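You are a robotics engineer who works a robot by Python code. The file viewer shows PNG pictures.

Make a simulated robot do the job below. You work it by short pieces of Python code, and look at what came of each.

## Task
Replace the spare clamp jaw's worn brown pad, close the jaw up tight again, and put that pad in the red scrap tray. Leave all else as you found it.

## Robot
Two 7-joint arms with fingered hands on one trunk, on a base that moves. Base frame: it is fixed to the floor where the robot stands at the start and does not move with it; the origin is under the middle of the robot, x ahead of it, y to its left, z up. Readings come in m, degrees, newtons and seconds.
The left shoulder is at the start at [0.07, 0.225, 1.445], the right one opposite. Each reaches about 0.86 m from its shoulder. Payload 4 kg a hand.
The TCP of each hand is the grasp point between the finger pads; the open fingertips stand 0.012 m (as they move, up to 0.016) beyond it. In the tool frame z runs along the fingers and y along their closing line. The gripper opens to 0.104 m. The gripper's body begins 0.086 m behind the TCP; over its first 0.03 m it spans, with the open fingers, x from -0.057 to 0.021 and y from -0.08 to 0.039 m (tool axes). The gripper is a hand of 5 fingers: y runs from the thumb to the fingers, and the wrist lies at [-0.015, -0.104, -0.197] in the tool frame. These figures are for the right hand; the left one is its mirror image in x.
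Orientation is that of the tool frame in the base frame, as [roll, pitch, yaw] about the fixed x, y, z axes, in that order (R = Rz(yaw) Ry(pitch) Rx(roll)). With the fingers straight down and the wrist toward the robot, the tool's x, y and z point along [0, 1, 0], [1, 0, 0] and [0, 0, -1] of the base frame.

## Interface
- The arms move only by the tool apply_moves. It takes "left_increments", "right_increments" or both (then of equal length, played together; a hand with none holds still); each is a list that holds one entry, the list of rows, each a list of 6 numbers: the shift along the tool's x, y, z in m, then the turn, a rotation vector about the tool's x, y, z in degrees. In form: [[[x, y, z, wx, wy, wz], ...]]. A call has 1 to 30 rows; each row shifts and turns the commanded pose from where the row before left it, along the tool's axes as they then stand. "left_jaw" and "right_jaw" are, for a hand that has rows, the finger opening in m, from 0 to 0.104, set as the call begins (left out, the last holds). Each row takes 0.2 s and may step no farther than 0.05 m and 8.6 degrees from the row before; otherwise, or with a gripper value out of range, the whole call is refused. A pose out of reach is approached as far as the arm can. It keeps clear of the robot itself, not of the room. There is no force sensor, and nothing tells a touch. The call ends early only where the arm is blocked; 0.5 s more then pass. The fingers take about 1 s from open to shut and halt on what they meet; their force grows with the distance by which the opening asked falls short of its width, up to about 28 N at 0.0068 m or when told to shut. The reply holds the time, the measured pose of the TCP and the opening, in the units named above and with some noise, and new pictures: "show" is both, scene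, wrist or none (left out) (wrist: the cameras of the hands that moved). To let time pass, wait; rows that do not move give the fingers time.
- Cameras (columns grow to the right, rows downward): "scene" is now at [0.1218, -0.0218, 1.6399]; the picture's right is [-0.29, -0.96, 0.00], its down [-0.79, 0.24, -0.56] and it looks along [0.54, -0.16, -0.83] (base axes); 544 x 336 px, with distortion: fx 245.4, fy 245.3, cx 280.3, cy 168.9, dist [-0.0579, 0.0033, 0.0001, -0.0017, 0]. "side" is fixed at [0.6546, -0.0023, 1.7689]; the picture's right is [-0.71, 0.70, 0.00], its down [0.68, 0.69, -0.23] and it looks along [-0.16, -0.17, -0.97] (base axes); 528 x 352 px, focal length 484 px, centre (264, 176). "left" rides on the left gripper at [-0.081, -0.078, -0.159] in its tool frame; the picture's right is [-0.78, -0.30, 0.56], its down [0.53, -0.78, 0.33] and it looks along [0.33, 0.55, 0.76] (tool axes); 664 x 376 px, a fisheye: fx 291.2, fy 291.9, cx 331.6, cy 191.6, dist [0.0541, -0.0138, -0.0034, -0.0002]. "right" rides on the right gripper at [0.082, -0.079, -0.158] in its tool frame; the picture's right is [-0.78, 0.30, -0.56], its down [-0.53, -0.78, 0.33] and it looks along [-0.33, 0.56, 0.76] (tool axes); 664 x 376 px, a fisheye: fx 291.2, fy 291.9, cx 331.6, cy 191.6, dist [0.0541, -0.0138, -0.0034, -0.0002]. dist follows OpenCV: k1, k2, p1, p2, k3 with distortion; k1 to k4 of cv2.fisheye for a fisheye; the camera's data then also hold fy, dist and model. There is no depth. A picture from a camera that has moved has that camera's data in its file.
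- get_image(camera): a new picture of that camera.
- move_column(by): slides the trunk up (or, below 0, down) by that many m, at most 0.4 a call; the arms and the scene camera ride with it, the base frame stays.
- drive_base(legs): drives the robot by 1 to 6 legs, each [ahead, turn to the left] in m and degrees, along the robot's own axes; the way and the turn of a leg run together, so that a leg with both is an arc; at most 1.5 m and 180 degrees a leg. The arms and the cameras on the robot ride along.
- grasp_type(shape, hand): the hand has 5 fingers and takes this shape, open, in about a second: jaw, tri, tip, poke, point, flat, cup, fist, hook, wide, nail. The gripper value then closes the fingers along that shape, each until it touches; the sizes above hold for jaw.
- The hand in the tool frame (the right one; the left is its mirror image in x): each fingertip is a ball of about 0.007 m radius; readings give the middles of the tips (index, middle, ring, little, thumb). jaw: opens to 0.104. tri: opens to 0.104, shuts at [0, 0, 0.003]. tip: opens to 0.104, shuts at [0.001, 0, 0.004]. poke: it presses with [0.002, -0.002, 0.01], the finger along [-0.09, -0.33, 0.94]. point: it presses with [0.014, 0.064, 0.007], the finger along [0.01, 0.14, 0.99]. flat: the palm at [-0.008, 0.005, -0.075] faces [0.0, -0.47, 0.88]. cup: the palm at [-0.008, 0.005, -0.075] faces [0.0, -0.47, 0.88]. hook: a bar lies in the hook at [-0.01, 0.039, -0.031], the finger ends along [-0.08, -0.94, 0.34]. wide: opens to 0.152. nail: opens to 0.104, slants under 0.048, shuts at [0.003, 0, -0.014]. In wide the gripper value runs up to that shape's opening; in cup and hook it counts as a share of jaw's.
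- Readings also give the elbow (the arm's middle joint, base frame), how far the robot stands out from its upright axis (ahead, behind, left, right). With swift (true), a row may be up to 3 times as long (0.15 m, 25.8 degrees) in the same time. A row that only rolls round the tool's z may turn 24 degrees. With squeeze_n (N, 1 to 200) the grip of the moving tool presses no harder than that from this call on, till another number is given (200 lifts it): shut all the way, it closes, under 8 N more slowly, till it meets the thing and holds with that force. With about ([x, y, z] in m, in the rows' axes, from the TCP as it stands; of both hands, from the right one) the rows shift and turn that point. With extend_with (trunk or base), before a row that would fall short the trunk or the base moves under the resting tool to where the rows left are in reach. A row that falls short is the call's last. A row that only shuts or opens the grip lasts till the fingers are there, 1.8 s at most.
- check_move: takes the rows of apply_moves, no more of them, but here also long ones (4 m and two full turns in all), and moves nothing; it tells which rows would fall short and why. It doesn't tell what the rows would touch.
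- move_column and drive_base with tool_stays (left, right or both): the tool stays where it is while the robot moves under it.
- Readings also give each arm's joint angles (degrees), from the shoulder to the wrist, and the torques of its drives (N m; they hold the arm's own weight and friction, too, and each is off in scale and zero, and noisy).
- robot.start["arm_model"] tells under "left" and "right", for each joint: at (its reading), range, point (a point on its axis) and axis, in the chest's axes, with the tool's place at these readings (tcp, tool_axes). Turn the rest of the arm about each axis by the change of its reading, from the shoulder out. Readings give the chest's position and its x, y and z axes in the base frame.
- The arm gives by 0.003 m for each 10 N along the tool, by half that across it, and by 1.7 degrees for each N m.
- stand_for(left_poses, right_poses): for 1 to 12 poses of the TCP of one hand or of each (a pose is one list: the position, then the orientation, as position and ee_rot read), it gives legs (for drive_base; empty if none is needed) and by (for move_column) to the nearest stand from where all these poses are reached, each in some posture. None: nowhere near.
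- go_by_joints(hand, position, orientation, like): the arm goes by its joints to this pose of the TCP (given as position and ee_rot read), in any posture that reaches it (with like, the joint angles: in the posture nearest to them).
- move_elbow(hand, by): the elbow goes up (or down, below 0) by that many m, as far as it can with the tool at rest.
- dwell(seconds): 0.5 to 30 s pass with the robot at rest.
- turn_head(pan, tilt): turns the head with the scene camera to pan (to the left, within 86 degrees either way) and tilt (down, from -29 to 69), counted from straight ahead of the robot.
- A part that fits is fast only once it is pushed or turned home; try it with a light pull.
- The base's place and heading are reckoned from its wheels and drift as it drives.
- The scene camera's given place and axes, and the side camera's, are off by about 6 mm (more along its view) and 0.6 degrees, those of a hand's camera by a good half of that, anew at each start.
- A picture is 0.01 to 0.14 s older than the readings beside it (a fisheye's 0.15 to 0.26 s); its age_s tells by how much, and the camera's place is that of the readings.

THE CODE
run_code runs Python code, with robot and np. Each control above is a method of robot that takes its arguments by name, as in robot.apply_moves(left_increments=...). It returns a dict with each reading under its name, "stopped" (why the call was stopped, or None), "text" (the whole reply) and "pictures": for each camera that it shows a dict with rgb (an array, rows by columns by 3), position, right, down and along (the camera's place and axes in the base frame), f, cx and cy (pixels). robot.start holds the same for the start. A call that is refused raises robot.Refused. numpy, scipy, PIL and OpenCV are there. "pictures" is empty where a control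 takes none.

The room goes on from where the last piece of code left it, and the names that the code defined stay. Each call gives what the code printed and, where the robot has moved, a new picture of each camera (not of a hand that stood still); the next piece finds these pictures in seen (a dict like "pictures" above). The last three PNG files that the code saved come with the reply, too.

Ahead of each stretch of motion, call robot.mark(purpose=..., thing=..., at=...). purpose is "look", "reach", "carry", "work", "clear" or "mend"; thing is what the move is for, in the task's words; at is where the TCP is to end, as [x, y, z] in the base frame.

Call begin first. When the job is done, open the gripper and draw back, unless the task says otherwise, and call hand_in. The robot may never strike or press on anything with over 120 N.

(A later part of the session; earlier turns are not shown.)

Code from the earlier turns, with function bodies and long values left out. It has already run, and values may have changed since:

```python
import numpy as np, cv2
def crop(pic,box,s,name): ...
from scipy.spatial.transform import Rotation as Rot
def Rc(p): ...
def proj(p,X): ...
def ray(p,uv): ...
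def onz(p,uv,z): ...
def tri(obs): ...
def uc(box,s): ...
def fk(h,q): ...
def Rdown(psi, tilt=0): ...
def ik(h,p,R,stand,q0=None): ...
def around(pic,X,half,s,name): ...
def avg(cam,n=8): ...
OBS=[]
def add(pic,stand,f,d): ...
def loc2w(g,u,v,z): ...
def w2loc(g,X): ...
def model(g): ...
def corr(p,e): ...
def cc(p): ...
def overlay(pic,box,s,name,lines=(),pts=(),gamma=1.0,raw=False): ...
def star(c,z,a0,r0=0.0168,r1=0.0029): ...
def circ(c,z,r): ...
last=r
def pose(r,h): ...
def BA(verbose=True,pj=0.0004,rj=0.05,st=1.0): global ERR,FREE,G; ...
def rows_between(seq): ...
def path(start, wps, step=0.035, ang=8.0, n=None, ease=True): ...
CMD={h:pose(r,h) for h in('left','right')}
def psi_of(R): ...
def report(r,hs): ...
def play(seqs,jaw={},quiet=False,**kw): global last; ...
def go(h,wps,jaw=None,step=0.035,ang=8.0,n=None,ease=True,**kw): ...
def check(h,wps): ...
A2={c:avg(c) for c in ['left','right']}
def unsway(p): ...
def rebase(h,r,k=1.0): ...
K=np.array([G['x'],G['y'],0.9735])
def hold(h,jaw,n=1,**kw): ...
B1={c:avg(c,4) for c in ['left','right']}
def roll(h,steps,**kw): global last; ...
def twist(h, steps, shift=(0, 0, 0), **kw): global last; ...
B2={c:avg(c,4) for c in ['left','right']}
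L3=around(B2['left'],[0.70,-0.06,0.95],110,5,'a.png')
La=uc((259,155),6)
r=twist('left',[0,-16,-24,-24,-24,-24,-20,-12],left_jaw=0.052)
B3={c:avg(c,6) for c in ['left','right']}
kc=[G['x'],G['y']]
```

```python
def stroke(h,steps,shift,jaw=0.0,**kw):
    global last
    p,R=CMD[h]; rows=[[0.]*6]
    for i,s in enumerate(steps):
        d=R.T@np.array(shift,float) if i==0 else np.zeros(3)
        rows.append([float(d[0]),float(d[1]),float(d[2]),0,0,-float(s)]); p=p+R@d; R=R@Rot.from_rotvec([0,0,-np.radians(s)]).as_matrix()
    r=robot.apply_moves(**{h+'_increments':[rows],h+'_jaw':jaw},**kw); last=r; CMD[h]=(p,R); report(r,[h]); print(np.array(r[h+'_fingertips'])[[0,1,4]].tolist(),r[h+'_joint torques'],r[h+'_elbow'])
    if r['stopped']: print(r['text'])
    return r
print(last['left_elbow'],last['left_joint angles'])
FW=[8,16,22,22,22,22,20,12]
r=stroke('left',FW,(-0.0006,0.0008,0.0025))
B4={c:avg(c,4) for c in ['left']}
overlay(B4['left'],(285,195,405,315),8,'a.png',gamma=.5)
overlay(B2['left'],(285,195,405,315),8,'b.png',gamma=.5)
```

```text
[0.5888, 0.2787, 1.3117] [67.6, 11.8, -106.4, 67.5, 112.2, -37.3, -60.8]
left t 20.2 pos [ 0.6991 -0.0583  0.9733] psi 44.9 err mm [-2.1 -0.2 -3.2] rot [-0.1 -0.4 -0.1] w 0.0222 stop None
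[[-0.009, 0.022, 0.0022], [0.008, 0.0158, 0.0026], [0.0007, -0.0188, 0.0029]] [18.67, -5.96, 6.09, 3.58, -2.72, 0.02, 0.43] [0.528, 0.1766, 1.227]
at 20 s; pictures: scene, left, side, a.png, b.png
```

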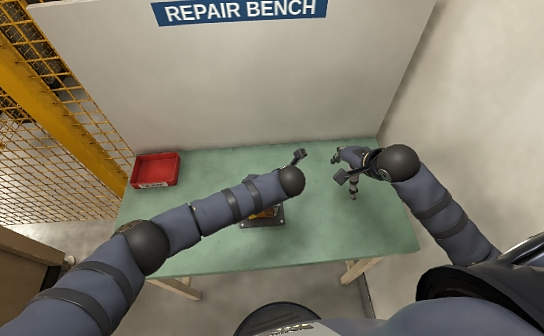

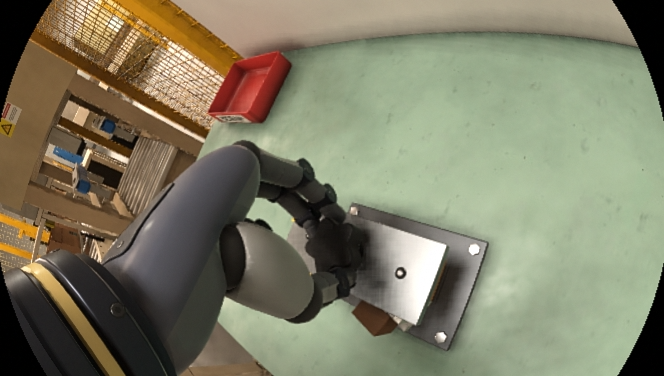

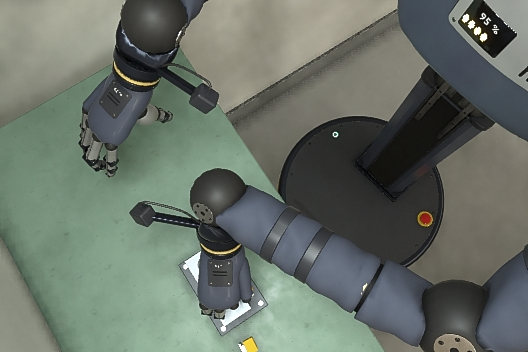

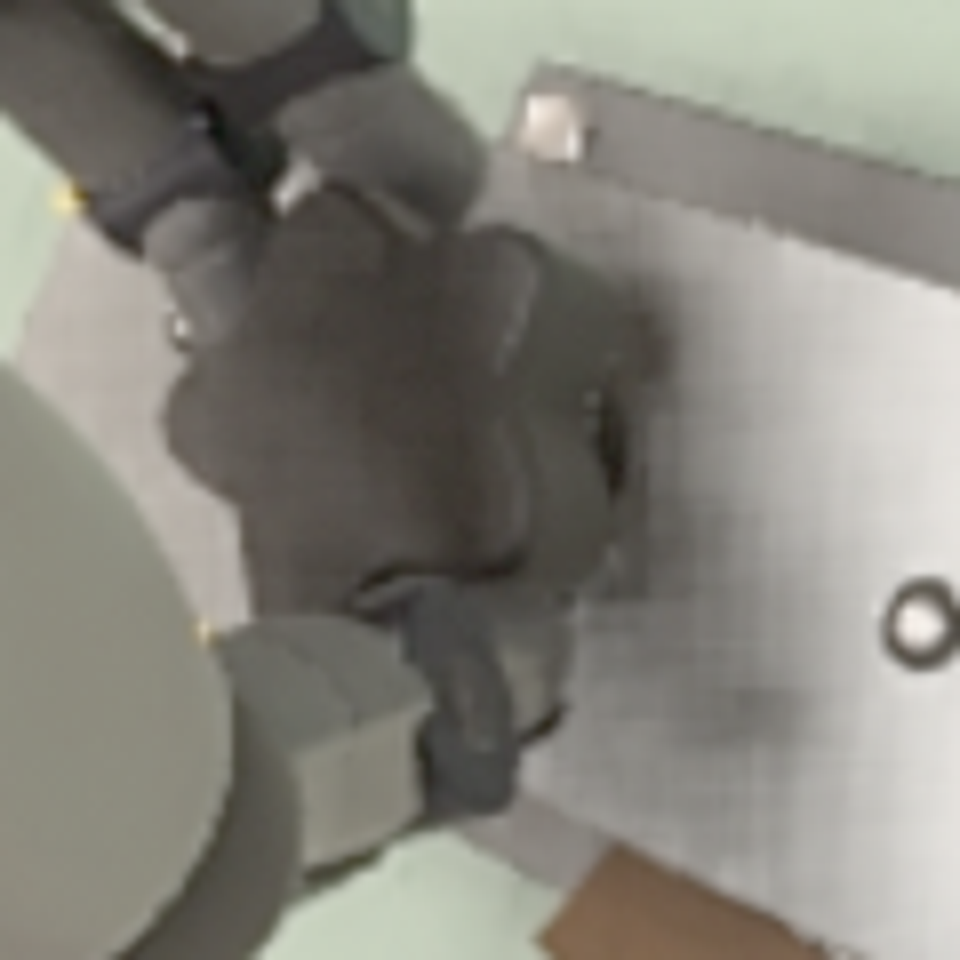

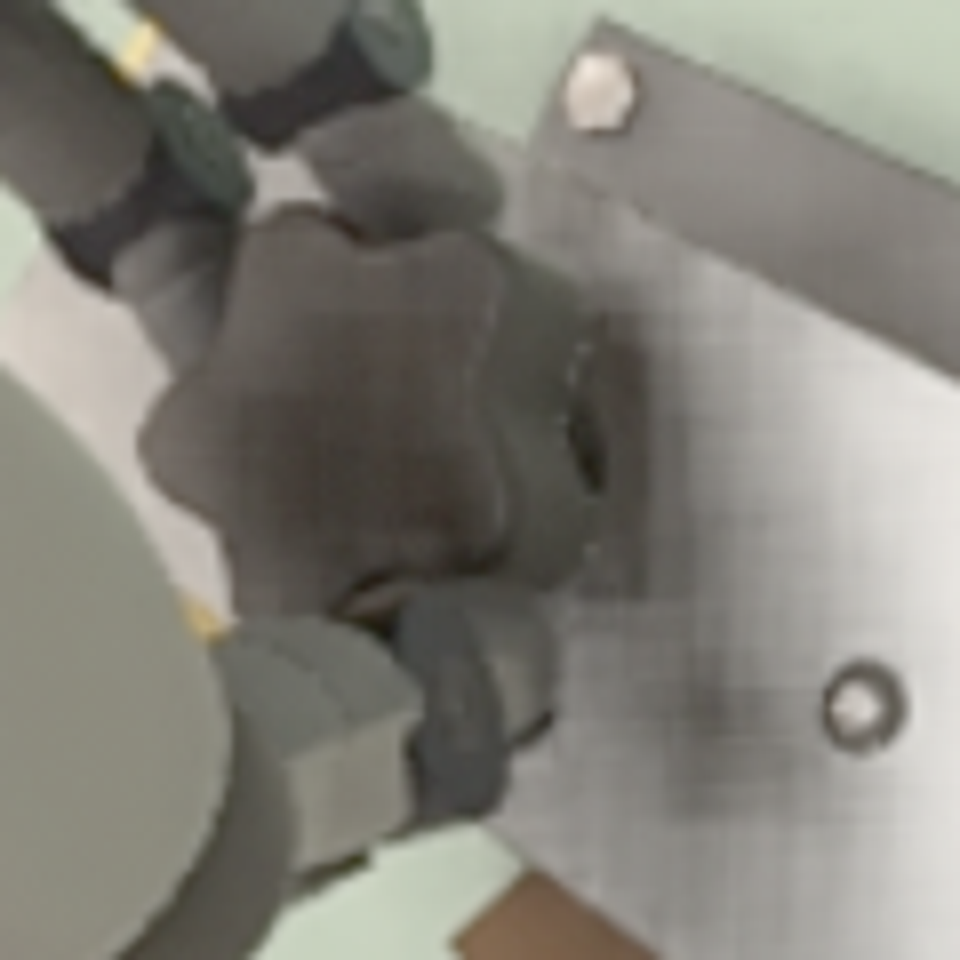

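```python
BK=[-8,-20,-24,-24,-24,-24,-20]
r=stroke('left',BK,(0,0,-0.002),jaw=0.052)
B5={c:avg(c,4) for c in ['right']}
r=stroke('left',FW+[0],(0,0,0.0025))
B6={c:avg(c,4) for c in ['left']}
overlay(B6['left'],(285,195,405,315),8,'a.png',gamma=.5)
overlay(B5['right'],(85,60,145,120),16,'b.png',[(star(kc,G['zk'],-29,.0165,.003),'red'),(star(kc,G['zk']-.012,-29,.0165,.003),'cyan')],gamma=.5)
print(B6['left']['age_s'],B5['right']['age_s'])
```

```text
left t 23.9 pos [ 0.7024 -0.0586  0.9738] psi -98.7 err mm [ 1.2 -0.5 -0.7] rot [-0.2  0.1  0.3] w 0.0519 stop None
[[-0.0092, 0.0331, 0.0043], [0.0095, 0.0329, 0.0042], [0.0001, -0.0336, 0.0028]] [15.67, -1.72, 5.38, 2.46, 0.21, 0.26, 0.04] [0.5759, 0.2843, 1.2908]
left t 27.4 pos [ 0.7001 -0.0594  0.9743] psi 45.2 err mm [-1.1 -1.3 -2.7] rot [ 0.  -0.1  0.2] w 0.0219 stop None
[[-0.0089, 0.0225, 0.004], [0.0087, 0.0162, 0.0037], [0.0013, -0.0191, 0.0026]] [17.74, -4.94, 4.85, 3.81, -2.57, -0.64, 0.31] [0.5083, 0.1675, 1.2045]
0.242 0.179
at 27 s; pictures: scene, side, a.png, b.png
```

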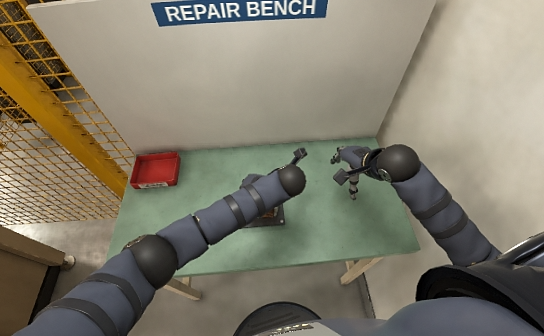

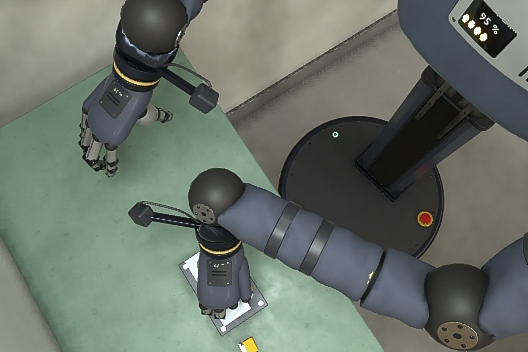

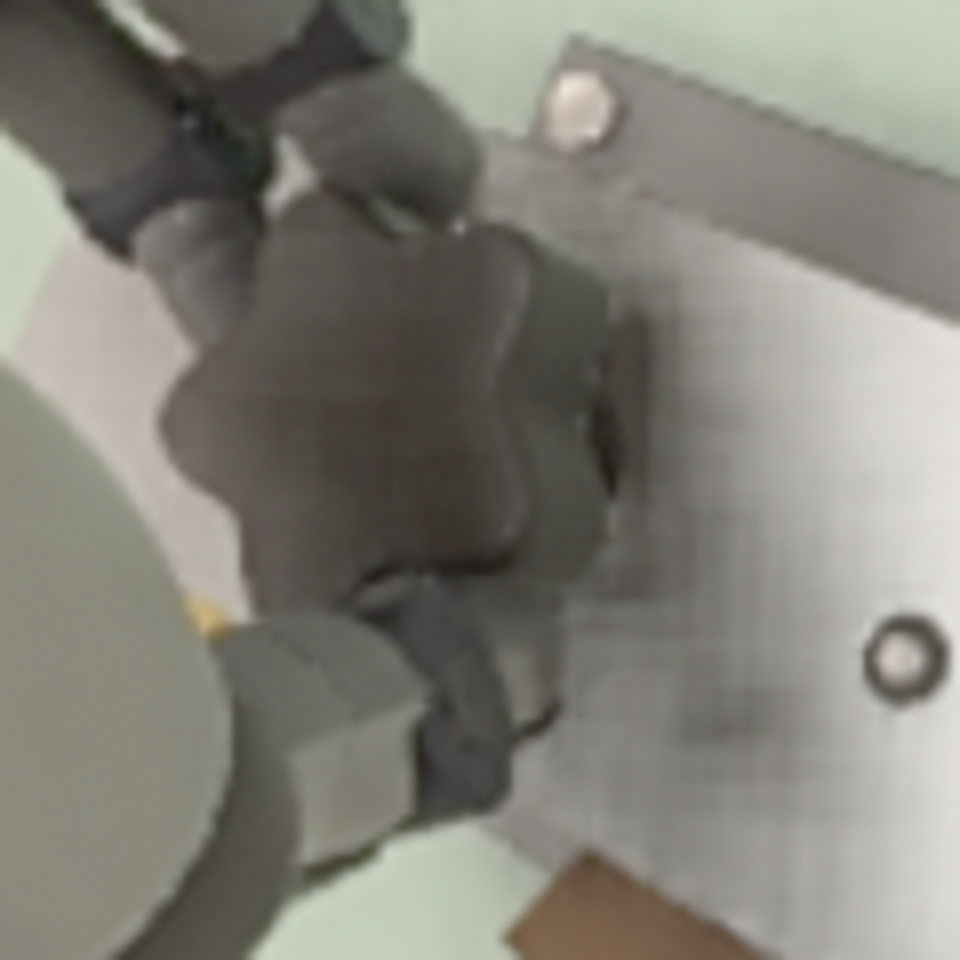

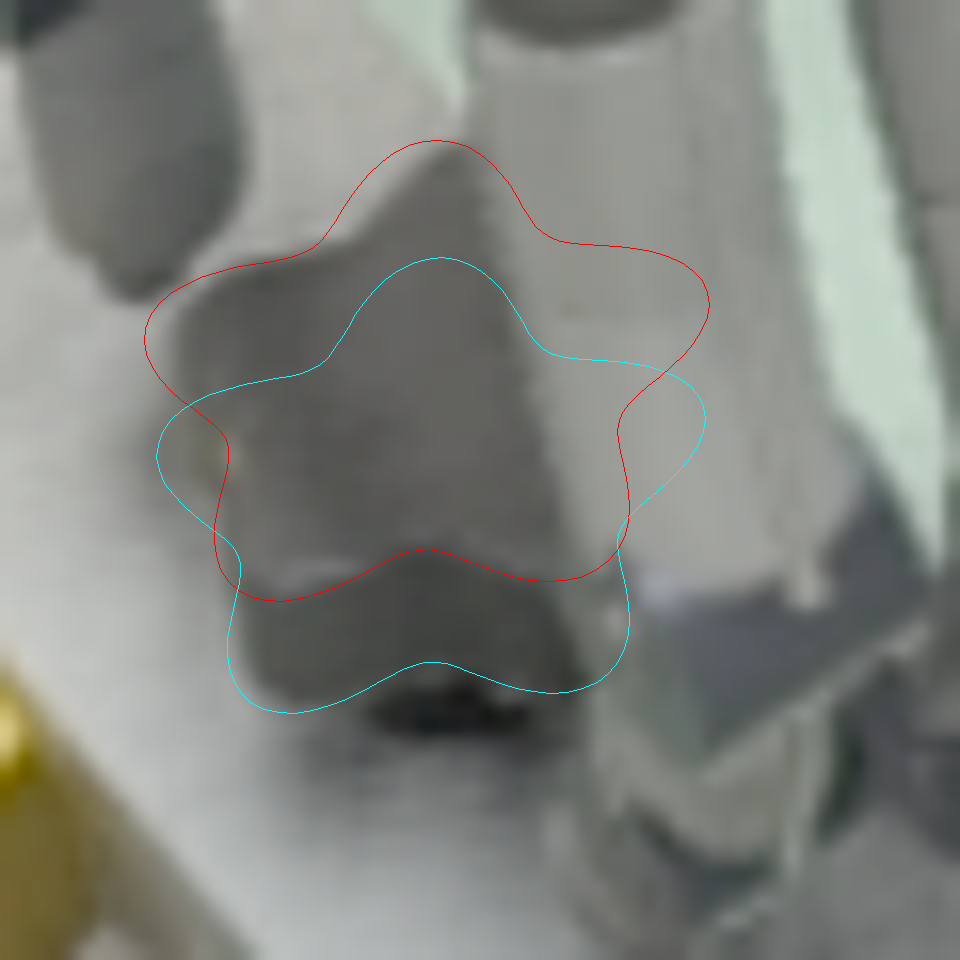

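```python
B6b=avg('left',4); overlay(B6b,(285,195,405,315),8,'c.png',gamma=.5)
nst=3
for i in range(2):
    r=stroke('left',BK,(0,0,-0.002),jaw=0.052)
    B5={c:avg(c,4) for c in ['right']}
    r=stroke('left',FW,(0,0,0.0025)); nst+=1
    ez=r['left_position'][2]-CMD['left'][0][2]
    if ez>-0.0016: break
print(nst)
overlay(B5['right'],(85,60,145,120),16,'b.png',[(star(kc,G['zk'],-29,.0165,.003),'red'),(star(kc,G['zk']-.012,-29,.0165,.003),'cyan')],gamma=.5)
```

```text
left t 30.8 pos [ 0.7023 -0.0576  0.9739] psi -99.0 err mm [ 1.1  0.5 -1.1] rot [ 0.1  0.1 -0. ] w 0.0523 stop None
[[-0.009, 0.0328, 0.0045], [0.009, 0.033, 0.004], [-0.0003, -0.0345, 0.0033]] [16.23, -2.79, 5.7, 1.64, 0.3, 0.2, 0.05] [0.5846, 0.2821, 1.2949]
left t 34.7 pos [ 0.6987 -0.0608  0.9747] psi 45.3 err mm [-2.5 -2.7 -2.8] rot [-0.4 -0.3  0.3] w 0.0208 stop None
[[-0.0098, 0.021, 0.0035], [0.0104, 0.0175, 0.003], [-0.0004, -0.0163, 0.0036]] [17.2, -4.27, 5.23, 3.08, -2.43, -0.74, 0.23] [0.5158, 0.1689, 1.2084]
left t 38.5 pos [ 0.7032 -0.058   0.9731] psi -98.6 err mm [ 2.   0.1 -2.4] rot [ 0.2 -0.2  0.4] w 0.052 stop None
[[-0.0079, 0.0331, 0.004], [0.0096, 0.0327, 0.003], [-0.0001, -0.034, 0.0023]] [16.26, -2.15, 5.92, 1.73, 0.35, 0.08, -0.05] [0.5809, 0.2827, 1.3031]
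left t 42.2 pos [ 0.7005 -0.0618  0.9759] psi 44.9 err mm [-0.7 -3.7 -2.1] rot [-0.6 -0.2 -0.1] w 0.0213 stop None
[[-0.0091, 0.02, 0.0036], [0.01, 0.0171, 0.0034], [0.0015, -0.0173, 0.0016]] [17.29, -3.92, 5.51, 3.0, -2.74, -0.63, 0.3] [0.5163, 0.1693, 1.2111]
5
at 42 s; pictures: scene, side, c.png, b.png
```

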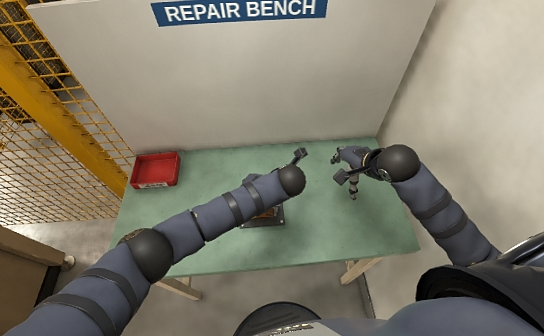

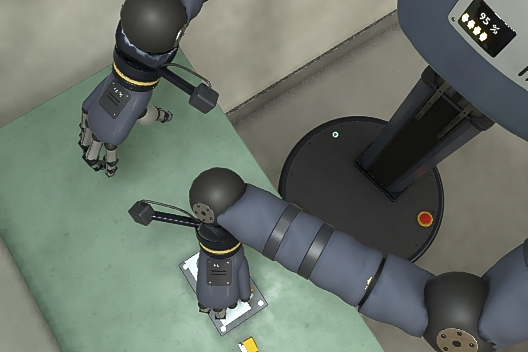

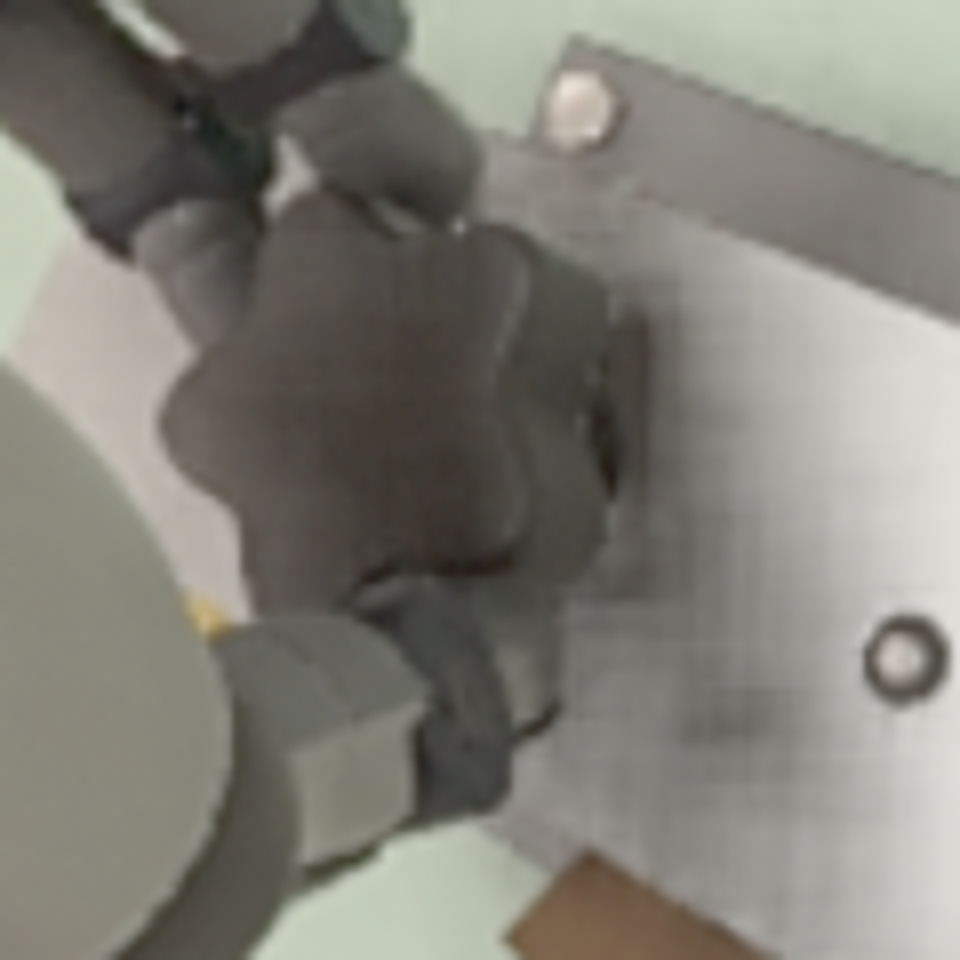

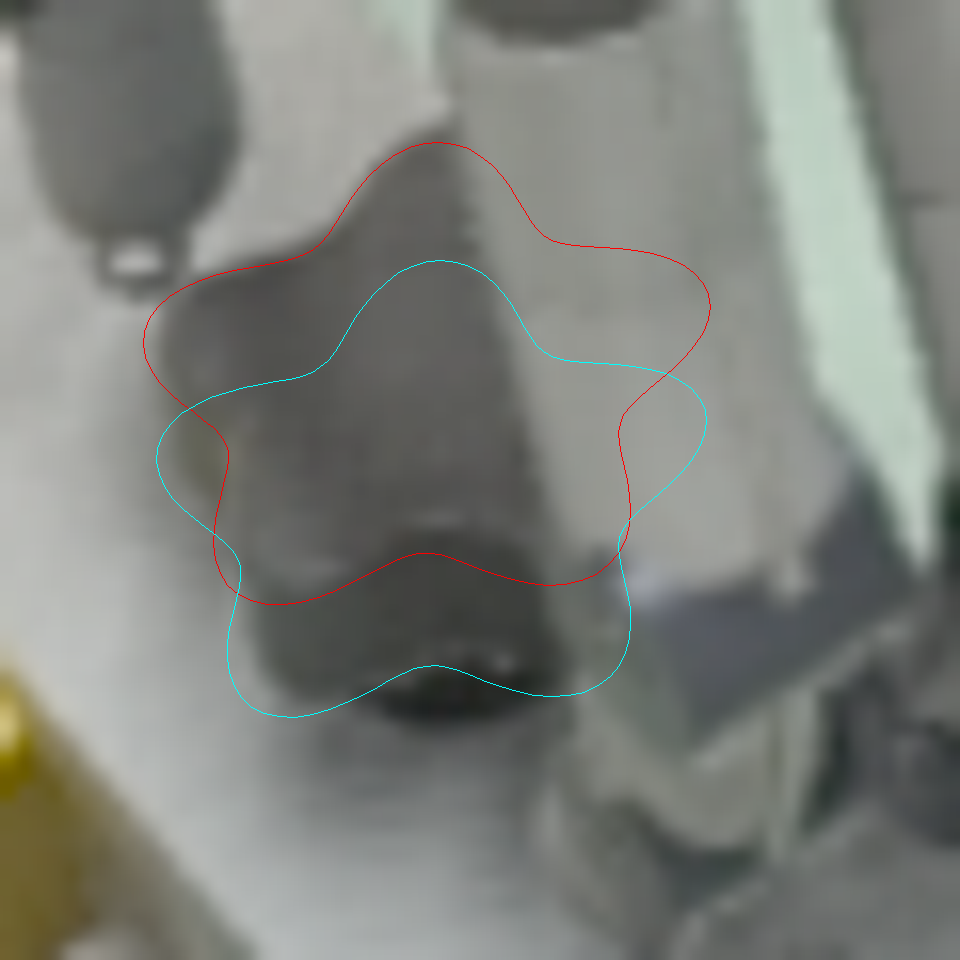

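```python
for i in range(2):
    r=stroke('left',BK,(0,-0.0015 if i==0 else 0,-0.002),jaw=0.052)
    B5={c:avg(c,4) for c in ['right']}
    r=stroke('left',FW,(0,0,0.0028)); nst+=1
    ez=r['left_position'][2]-CMD['left'][0][2]
    if ez>-0.0016 or r['left_joint torques'][0]<16.2: break
print(nst)
overlay(B5['right'],(85,60,145,120),16,'b.png',[(star(kc,G['zk'],-29,.0165,.003),'red'),(star(kc,G['zk']-.012,-29,.0165,.003),'cyan')],gamma=.5)
B6=avg('left',4); overlay(B6,(285,195,405,315),8,'c.png',gamma=.5)
```

```text
left t 46.0 pos [ 0.7026 -0.0605  0.9743] psi -98.8 err mm [ 1.4 -0.9 -1.7] rot [ 0.1 -0.1  0.2] w 0.0518 stop None
[[-0.0088, 0.0337, 0.0046], [0.0093, 0.033, 0.0047], [-0.0005, -0.0342, 0.0033]] [16.45, -2.11, 5.61, 1.95, 0.17, 0.29, 0.07] [0.5862, 0.2801, 1.3105]
left t 50.1 pos [ 0.7009 -0.0594  0.9759] psi 45.3 err mm [-0.3  0.2 -2.9] rot [-0.1 -0.1  0.3] w 0.0199 stop None
[[-0.0092, 0.0209, 0.0032], [0.0097, 0.0147, 0.004], [0.0007, -0.0193, 0.003]] [18.9, -7.8, 6.53, 4.4, -2.62, 0.11, 0.4] [0.5291, 0.1704, 1.2236]
left t 53.8 pos [ 0.7031 -0.0598  0.9753] psi -99.1 err mm [ 1.9 -0.2 -1.5] rot [-0.2 -0.1 -0.1] w 0.0529 stop None
[[-0.009, 0.0328, 0.0042], [0.0091, 0.0328, 0.0042], [0.0007, -0.0339, 0.0027]] [15.68, -2.63, 5.79, 2.16, 0.33, 0.19, -0.01] [0.5757, 0.2815, 1.2923]
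left t 57.5 pos [ 0.699  -0.0601  0.9763] psi 45.4 err mm [-2.2 -0.5 -3.3] rot [-0.3 -0.1  0.4] w 0.0195 stop None
[[-0.0096, 0.0158, 0.0028], [0.0101, 0.0157, 0.0032], [-0.0001, -0.0183, 0.0034]] [17.71, -5.65, 5.36, 3.84, -2.38, -0.57, 0.27] [0.5149, 0.1685, 1.2098]
7
at 58 s; pictures: scene, side, b.png, c.png
```

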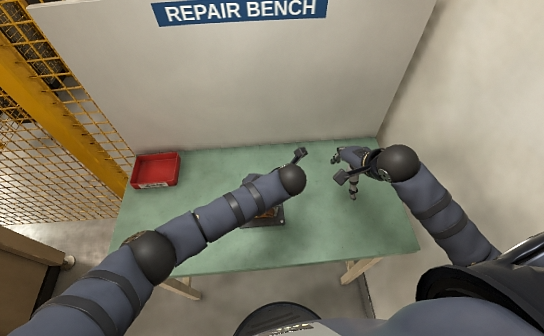

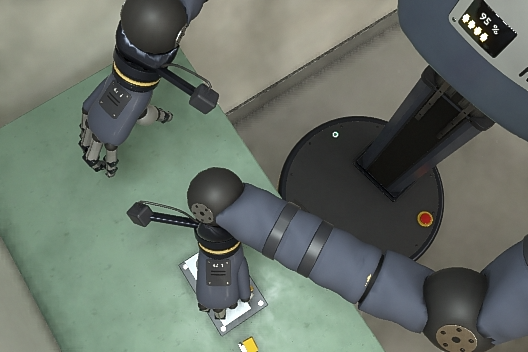

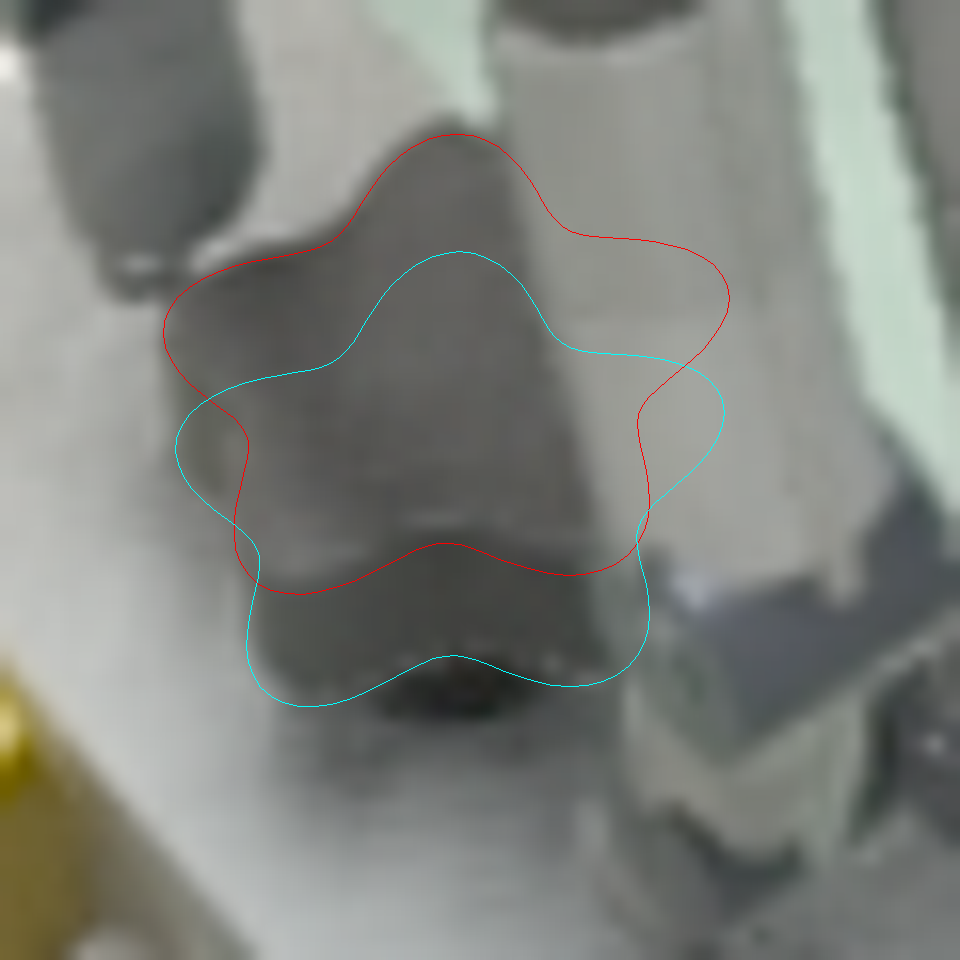

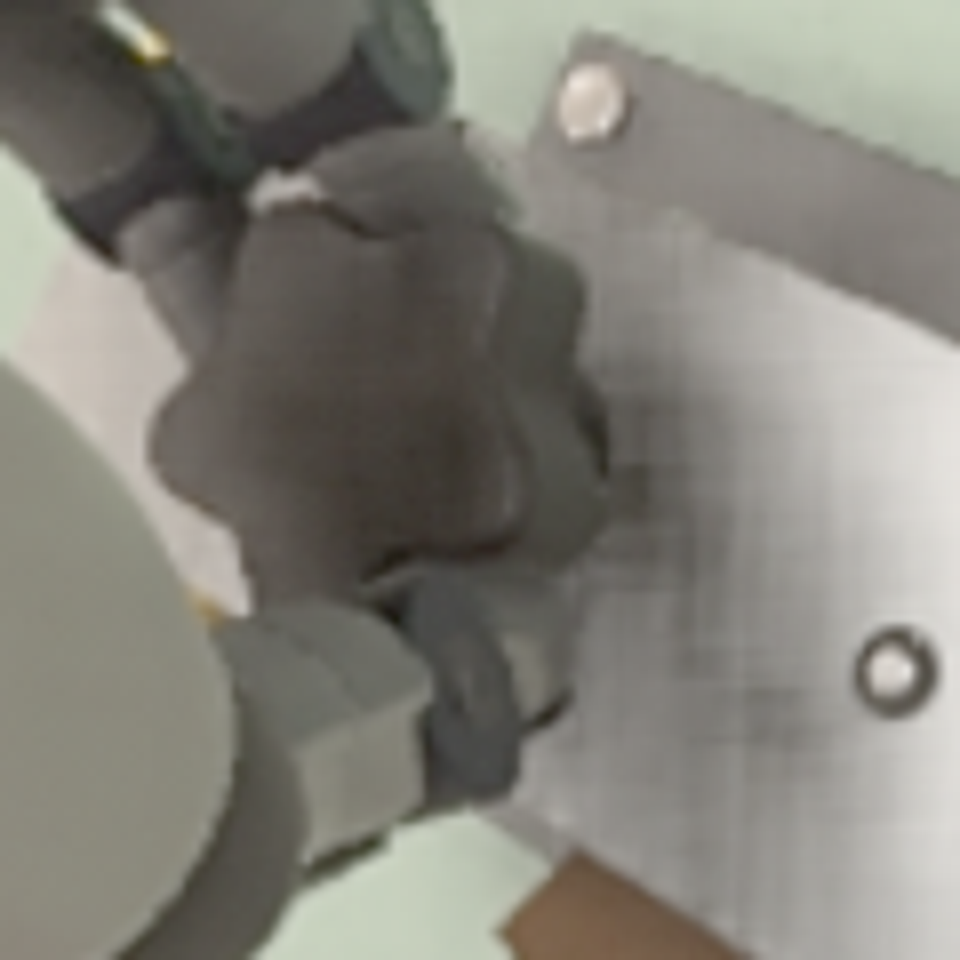

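```python
for i in range(2):
    r=stroke('left',BK,(0,0,-0.0023),jaw=0.052)
    B5={c:avg(c,4) for c in ['right']}
    r=stroke('left',FW,(0,0,0.0028)); nst+=1
    ez=r['left_position'][2]-CMD['left'][0][2]
    if ez>-0.0018 or r['left_joint torques'][0]<16.2: break
print(nst)
overlay(B5['right'],(85,60,145,120),16,'b.png',[(star(kc,G['zk'],-29,.0165,.003),'red'),(star(kc,G['zk']-.012,-29,.0165,.003),'cyan')],gamma=.5)
B6=avg('left',4); overlay(B6,(285,195,405,315),8,'c.png',gamma=.5)
```

```text
left t 61.3 pos [ 0.7031 -0.0602  0.9757] psi -98.6 err mm [ 1.9 -0.6 -1.6] rot [-0.3 -0.1  0.4] w 0.0517 stop None
[[-0.0093, 0.0331, 0.0035], [0.0087, 0.0325, 0.0035], [-0.0001, -0.0339, 0.0038]] [16.5, -2.16, 5.65, 2.18, 0.22, 0.29, 0.06] [0.5824, 0.2816, 1.3037]
left t 65.0 pos [ 0.7011 -0.0606  0.9769] psi 45.1 err mm [-0.1 -1.  -3.2] rot [-0.1 -0.4  0.1] w 0.023 stop None
[[-0.0087, 0.02, 0.0029], [0.01, 0.0149, 0.0027], [0.0008, -0.018, 0.0015]] [17.23, -6.76, 5.58, 4.8, -2.36, 0.35, 0.38] [0.5185, 0.1669, 1.2133]
left t 68.8 pos [ 0.704  -0.0595  0.9762] psi -98.6 err mm [ 2.8  0.1 -1.6] rot [-0.2  0.1  0.4] w 0.0524 stop None
[[-0.0087, 0.0335, 0.004], [0.0082, 0.0336, 0.0035], [-0.0001, -0.0341, 0.0028]] [16.54, -2.36, 5.8, 1.75, 0.17, 0.28, 0.07] [0.584, 0.2791, 1.3074]
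left t 73.1 pos [ 0.7002 -0.0592  0.9777] psi 45.5 err mm [-1.   0.4 -2.9] rot [-0.4 -0.2  0.5] w 0.0207 stop None
[[-0.0095, 0.0206, 0.004], [0.0078, 0.0154, 0.0049], [0.0007, -0.0192, 0.0032]] [17.64, -5.97, 5.24, 3.67, -2.09, -0.45, 0.27] [0.5298, 0.1705, 1.2232]
9
at 73 s; pictures: scene, side, b.png, c.png
```

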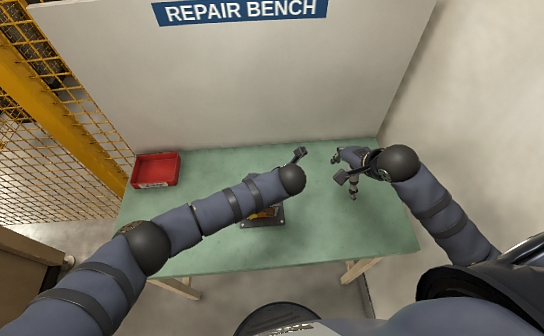

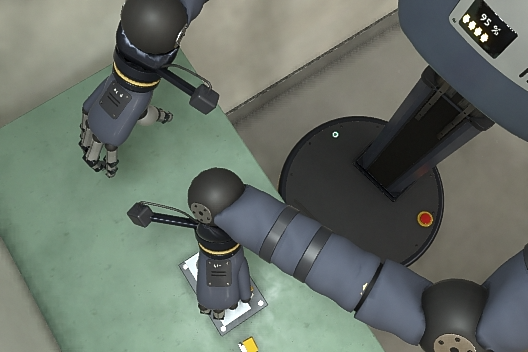

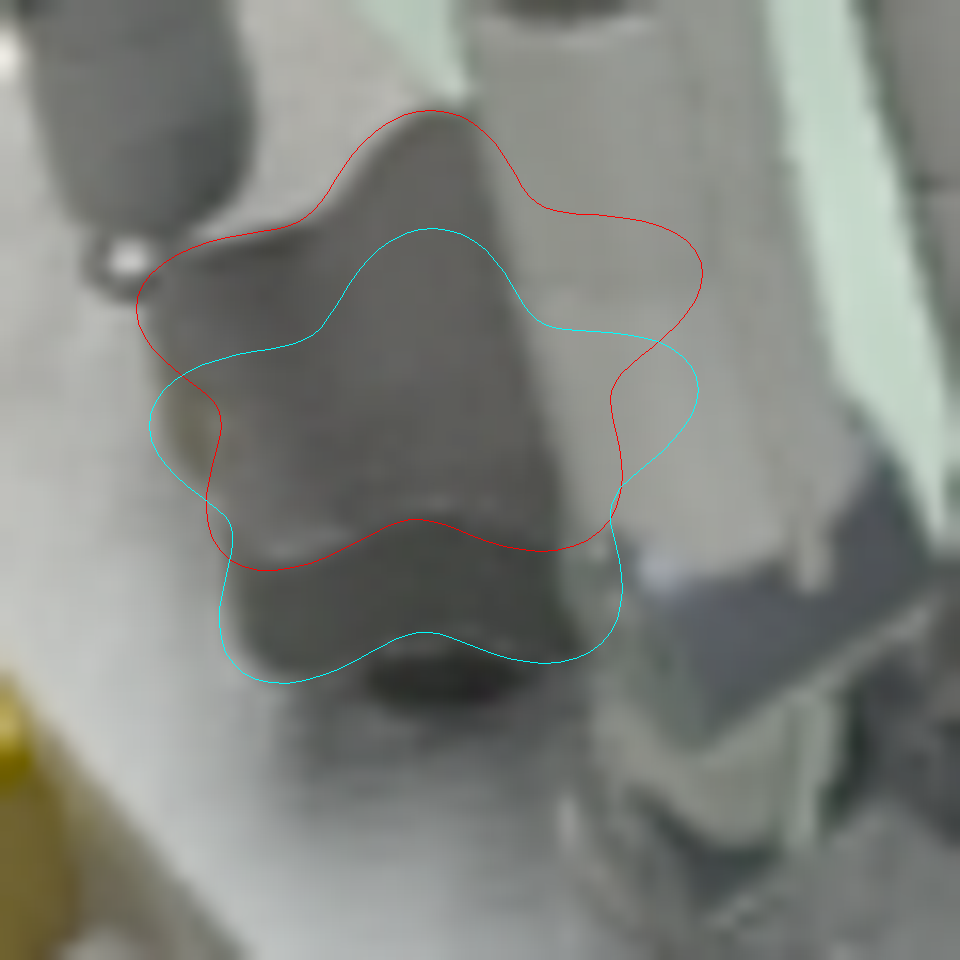

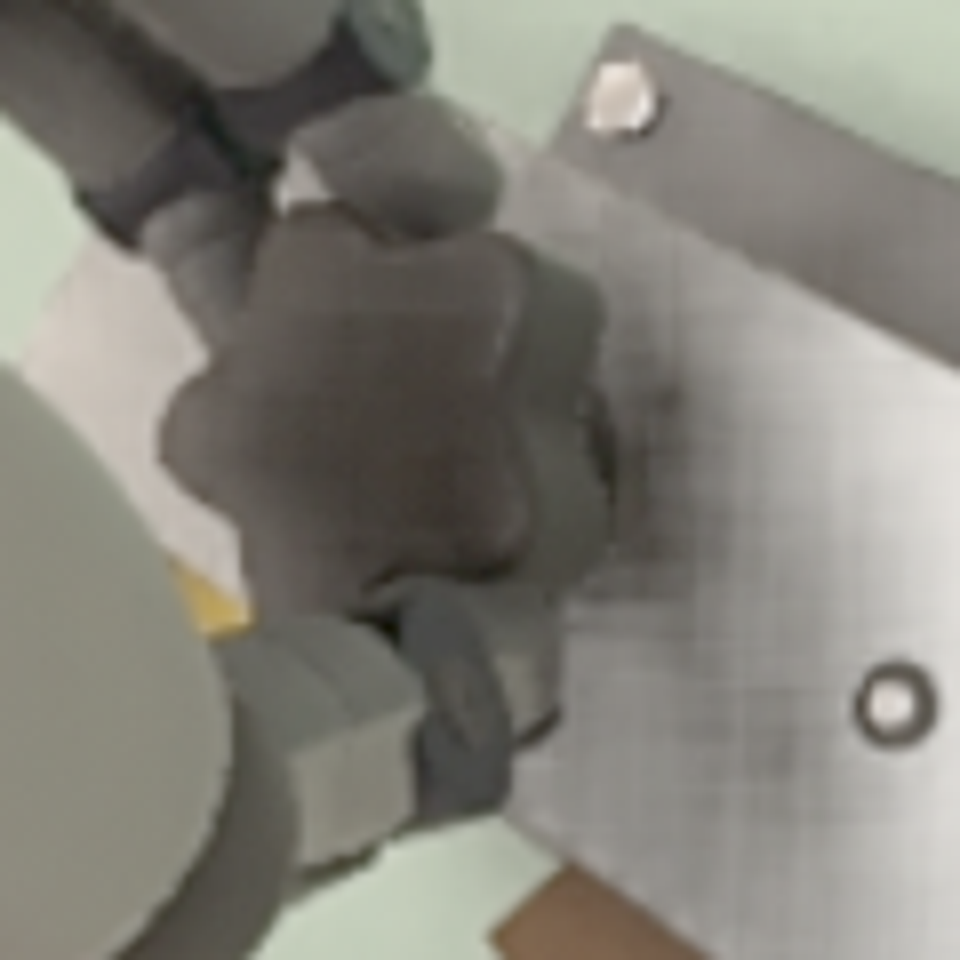

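```python
for i in range(3):
    r=stroke('left',BK,(0,0,-0.0022),jaw=0.052)
    B5={c:avg(c,4) for c in ['right']}
    r=stroke('left',FW,(0,0,0.0028)); nst+=1
    ez=r['left_position'][2]-CMD['left'][0][2]
    if ez>-0.0019 or r['left_joint torques'][0]<16.3: break
print(nst)
overlay(B5['right'],(85,60,145,120),16,'b.png',gamma=.5)
B6=avg('left',4); overlay(B6,(285,195,405,315),8,'c.png',gamma=.5)
```

```text
left t 76.8 pos [ 0.7014 -0.0593  0.9772] psi -98.7 err mm [ 0.2  0.3 -1.2] rot [ 0.1 -0.   0.3] w 0.0528 stop None
[[-0.0089, 0.0328, 0.004], [0.009, 0.0334, 0.0042], [-0.0002, -0.0355, 0.0031]] [16.09, -2.44, 5.5, 2.27, 0.2, 0.26, 0.07] [0.5768, 0.2827, 1.2921]
left t 80.5 pos [ 0.7005 -0.0604  0.9772] psi 45.6 err mm [-0.7 -0.8 -4. ] rot [-0.4 -0.1  0.6] w 0.0196 stop None
[[-0.0086, 0.0199, 0.0038], [0.0104, 0.0159, 0.0033], [-0.0004, -0.0194, 0.0029]] [16.6, -6.76, 5.28, 4.38, -2.25, -0.4, 0.27] [0.5139, 0.1711, 1.2112]
left t 84.1 pos [ 0.7019 -0.0604  0.9791] psi -98.4 err mm [ 0.7 -0.8  0.1] rot [-0.1 -0.1  0.6] w 0.0522 stop None
[[-0.0091, 0.0328, 0.0044], [0.0094, 0.033, 0.0035], [-0.0001, -0.0344, 0.0029]] [16.34, -2.07, 6.01, 2.23, 0.22, 0.09, 0.06] [0.5846, 0.2824, 1.3038]
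left t 87.9 pos [ 0.7014 -0.0608  0.9799] psi 45.3 err mm [ 0.2 -1.2 -1.9] rot [-0.   0.1  0.3] w 0.0223 stop None
[[-0.0098, 0.0204, 0.0038], [0.009, 0.0165, 0.0033], [-0.0011, -0.0169, 0.0027]] [13.29, -6.98, 3.82, 4.06, -0.68, -0.61, -0.01] [0.5196, 0.1711, 1.2139]
11
at 88 s; pictures: scene, side, b.png, c.png
```

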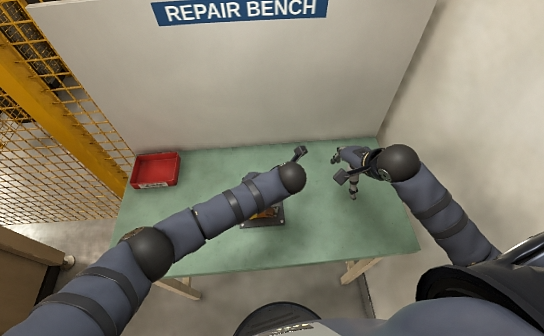

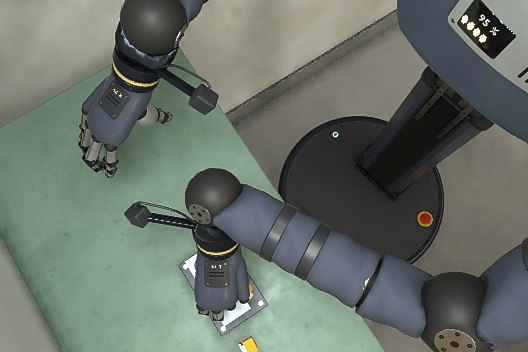

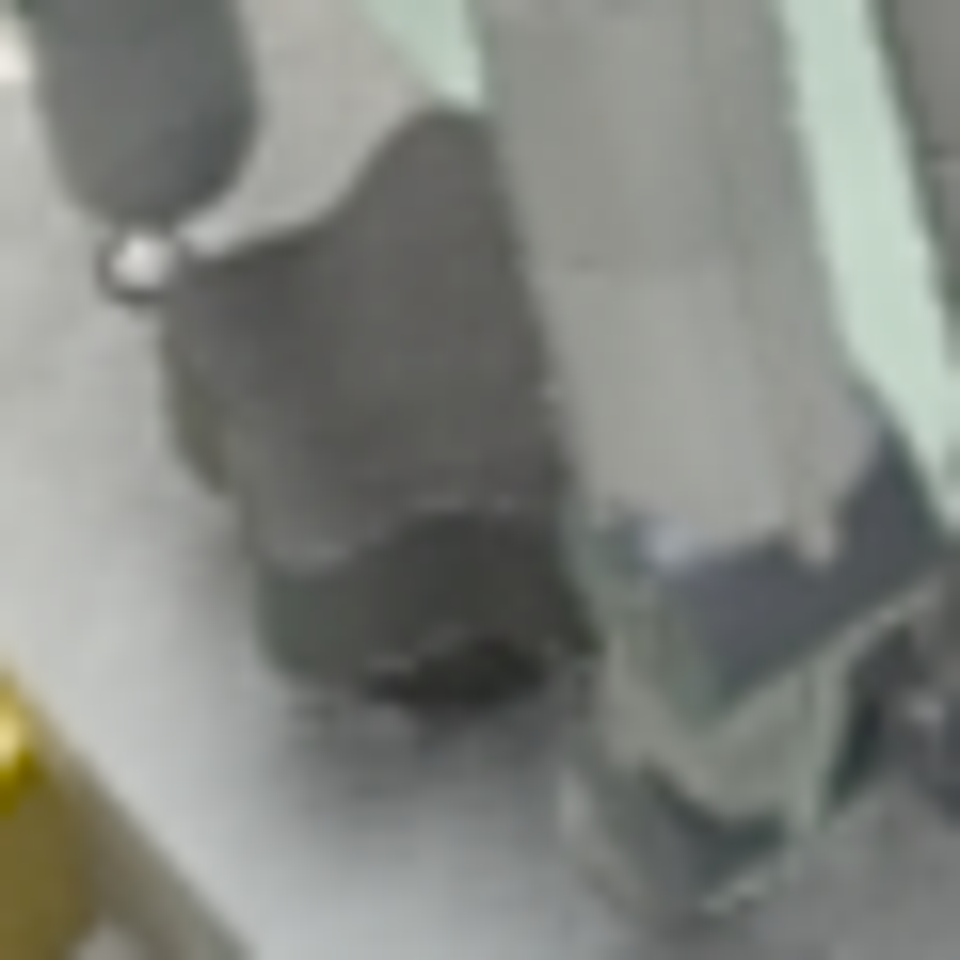

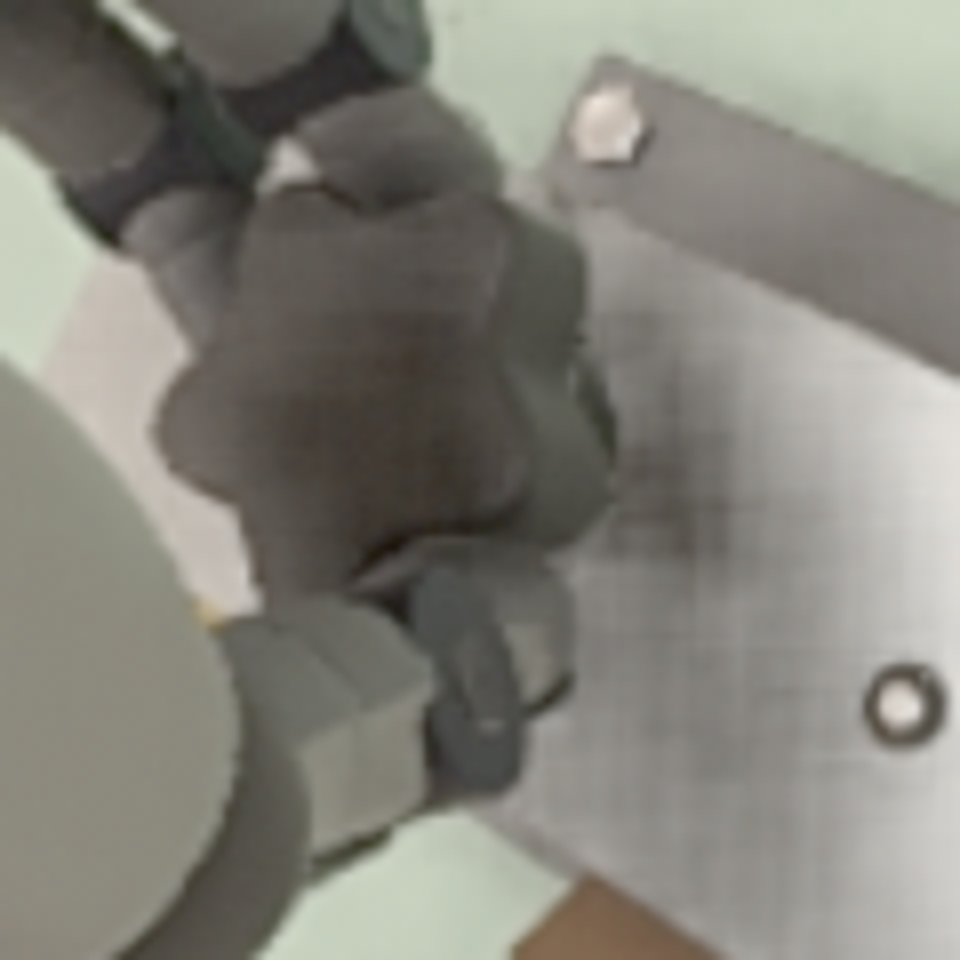

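```python
p,R=CMD['left']; Pfree=p.copy()
robot.mark(purpose='carry',thing='star knob of the clamp jaw',at=(p+[0,0,.035]).round(4).tolist())
seq=[(p+[0,0,z],R) for z in (0,.003,.007,.012,.019,.027,.035)]
r=play({'left':seq}); print(r['left_joint torques'],r['left_fingertips'])
def settle(hs=('left',)):
    global last
    r=robot.dwell(seconds=0.5); last=r; report(r,hs); return r
r=settle()
D={c:avg(c,6) for c in ['left','right']}
overlay(D['left'],(265,175,465,345),6,'a.png',gamma=.6)
overlay(D['right'],(55,20,185,150),8,'b.png',gamma=.6)
```

```text
left t 89.6 pos [ 0.7032 -0.0596  1.0147] psi 45.3 err mm [ 2.   0.  -2.1] rot [-0.1  0.1  0.3] w 0.0214 stop None
[14.05, -5.49, 5.2, 3.1, -0.66, -0.65, -0.02] [[-0.0098, 0.0204, 0.0038], [0.009, 0.0165, 0.0033], [0.024, -0.0028, -0.0664], [0.0369, -0.0063, -0.0712], [-0.0007, -0.0191, 0.0017]]
left t 90.1 pos [ 0.7034 -0.0596  1.0147] psi 45.3 err mm [ 2.2  0.  -2.1] rot [-0.   0.1  0.3] w 0.0214 stop None
at 90 s; pictures: scene, left, side, a.png, b.png
```

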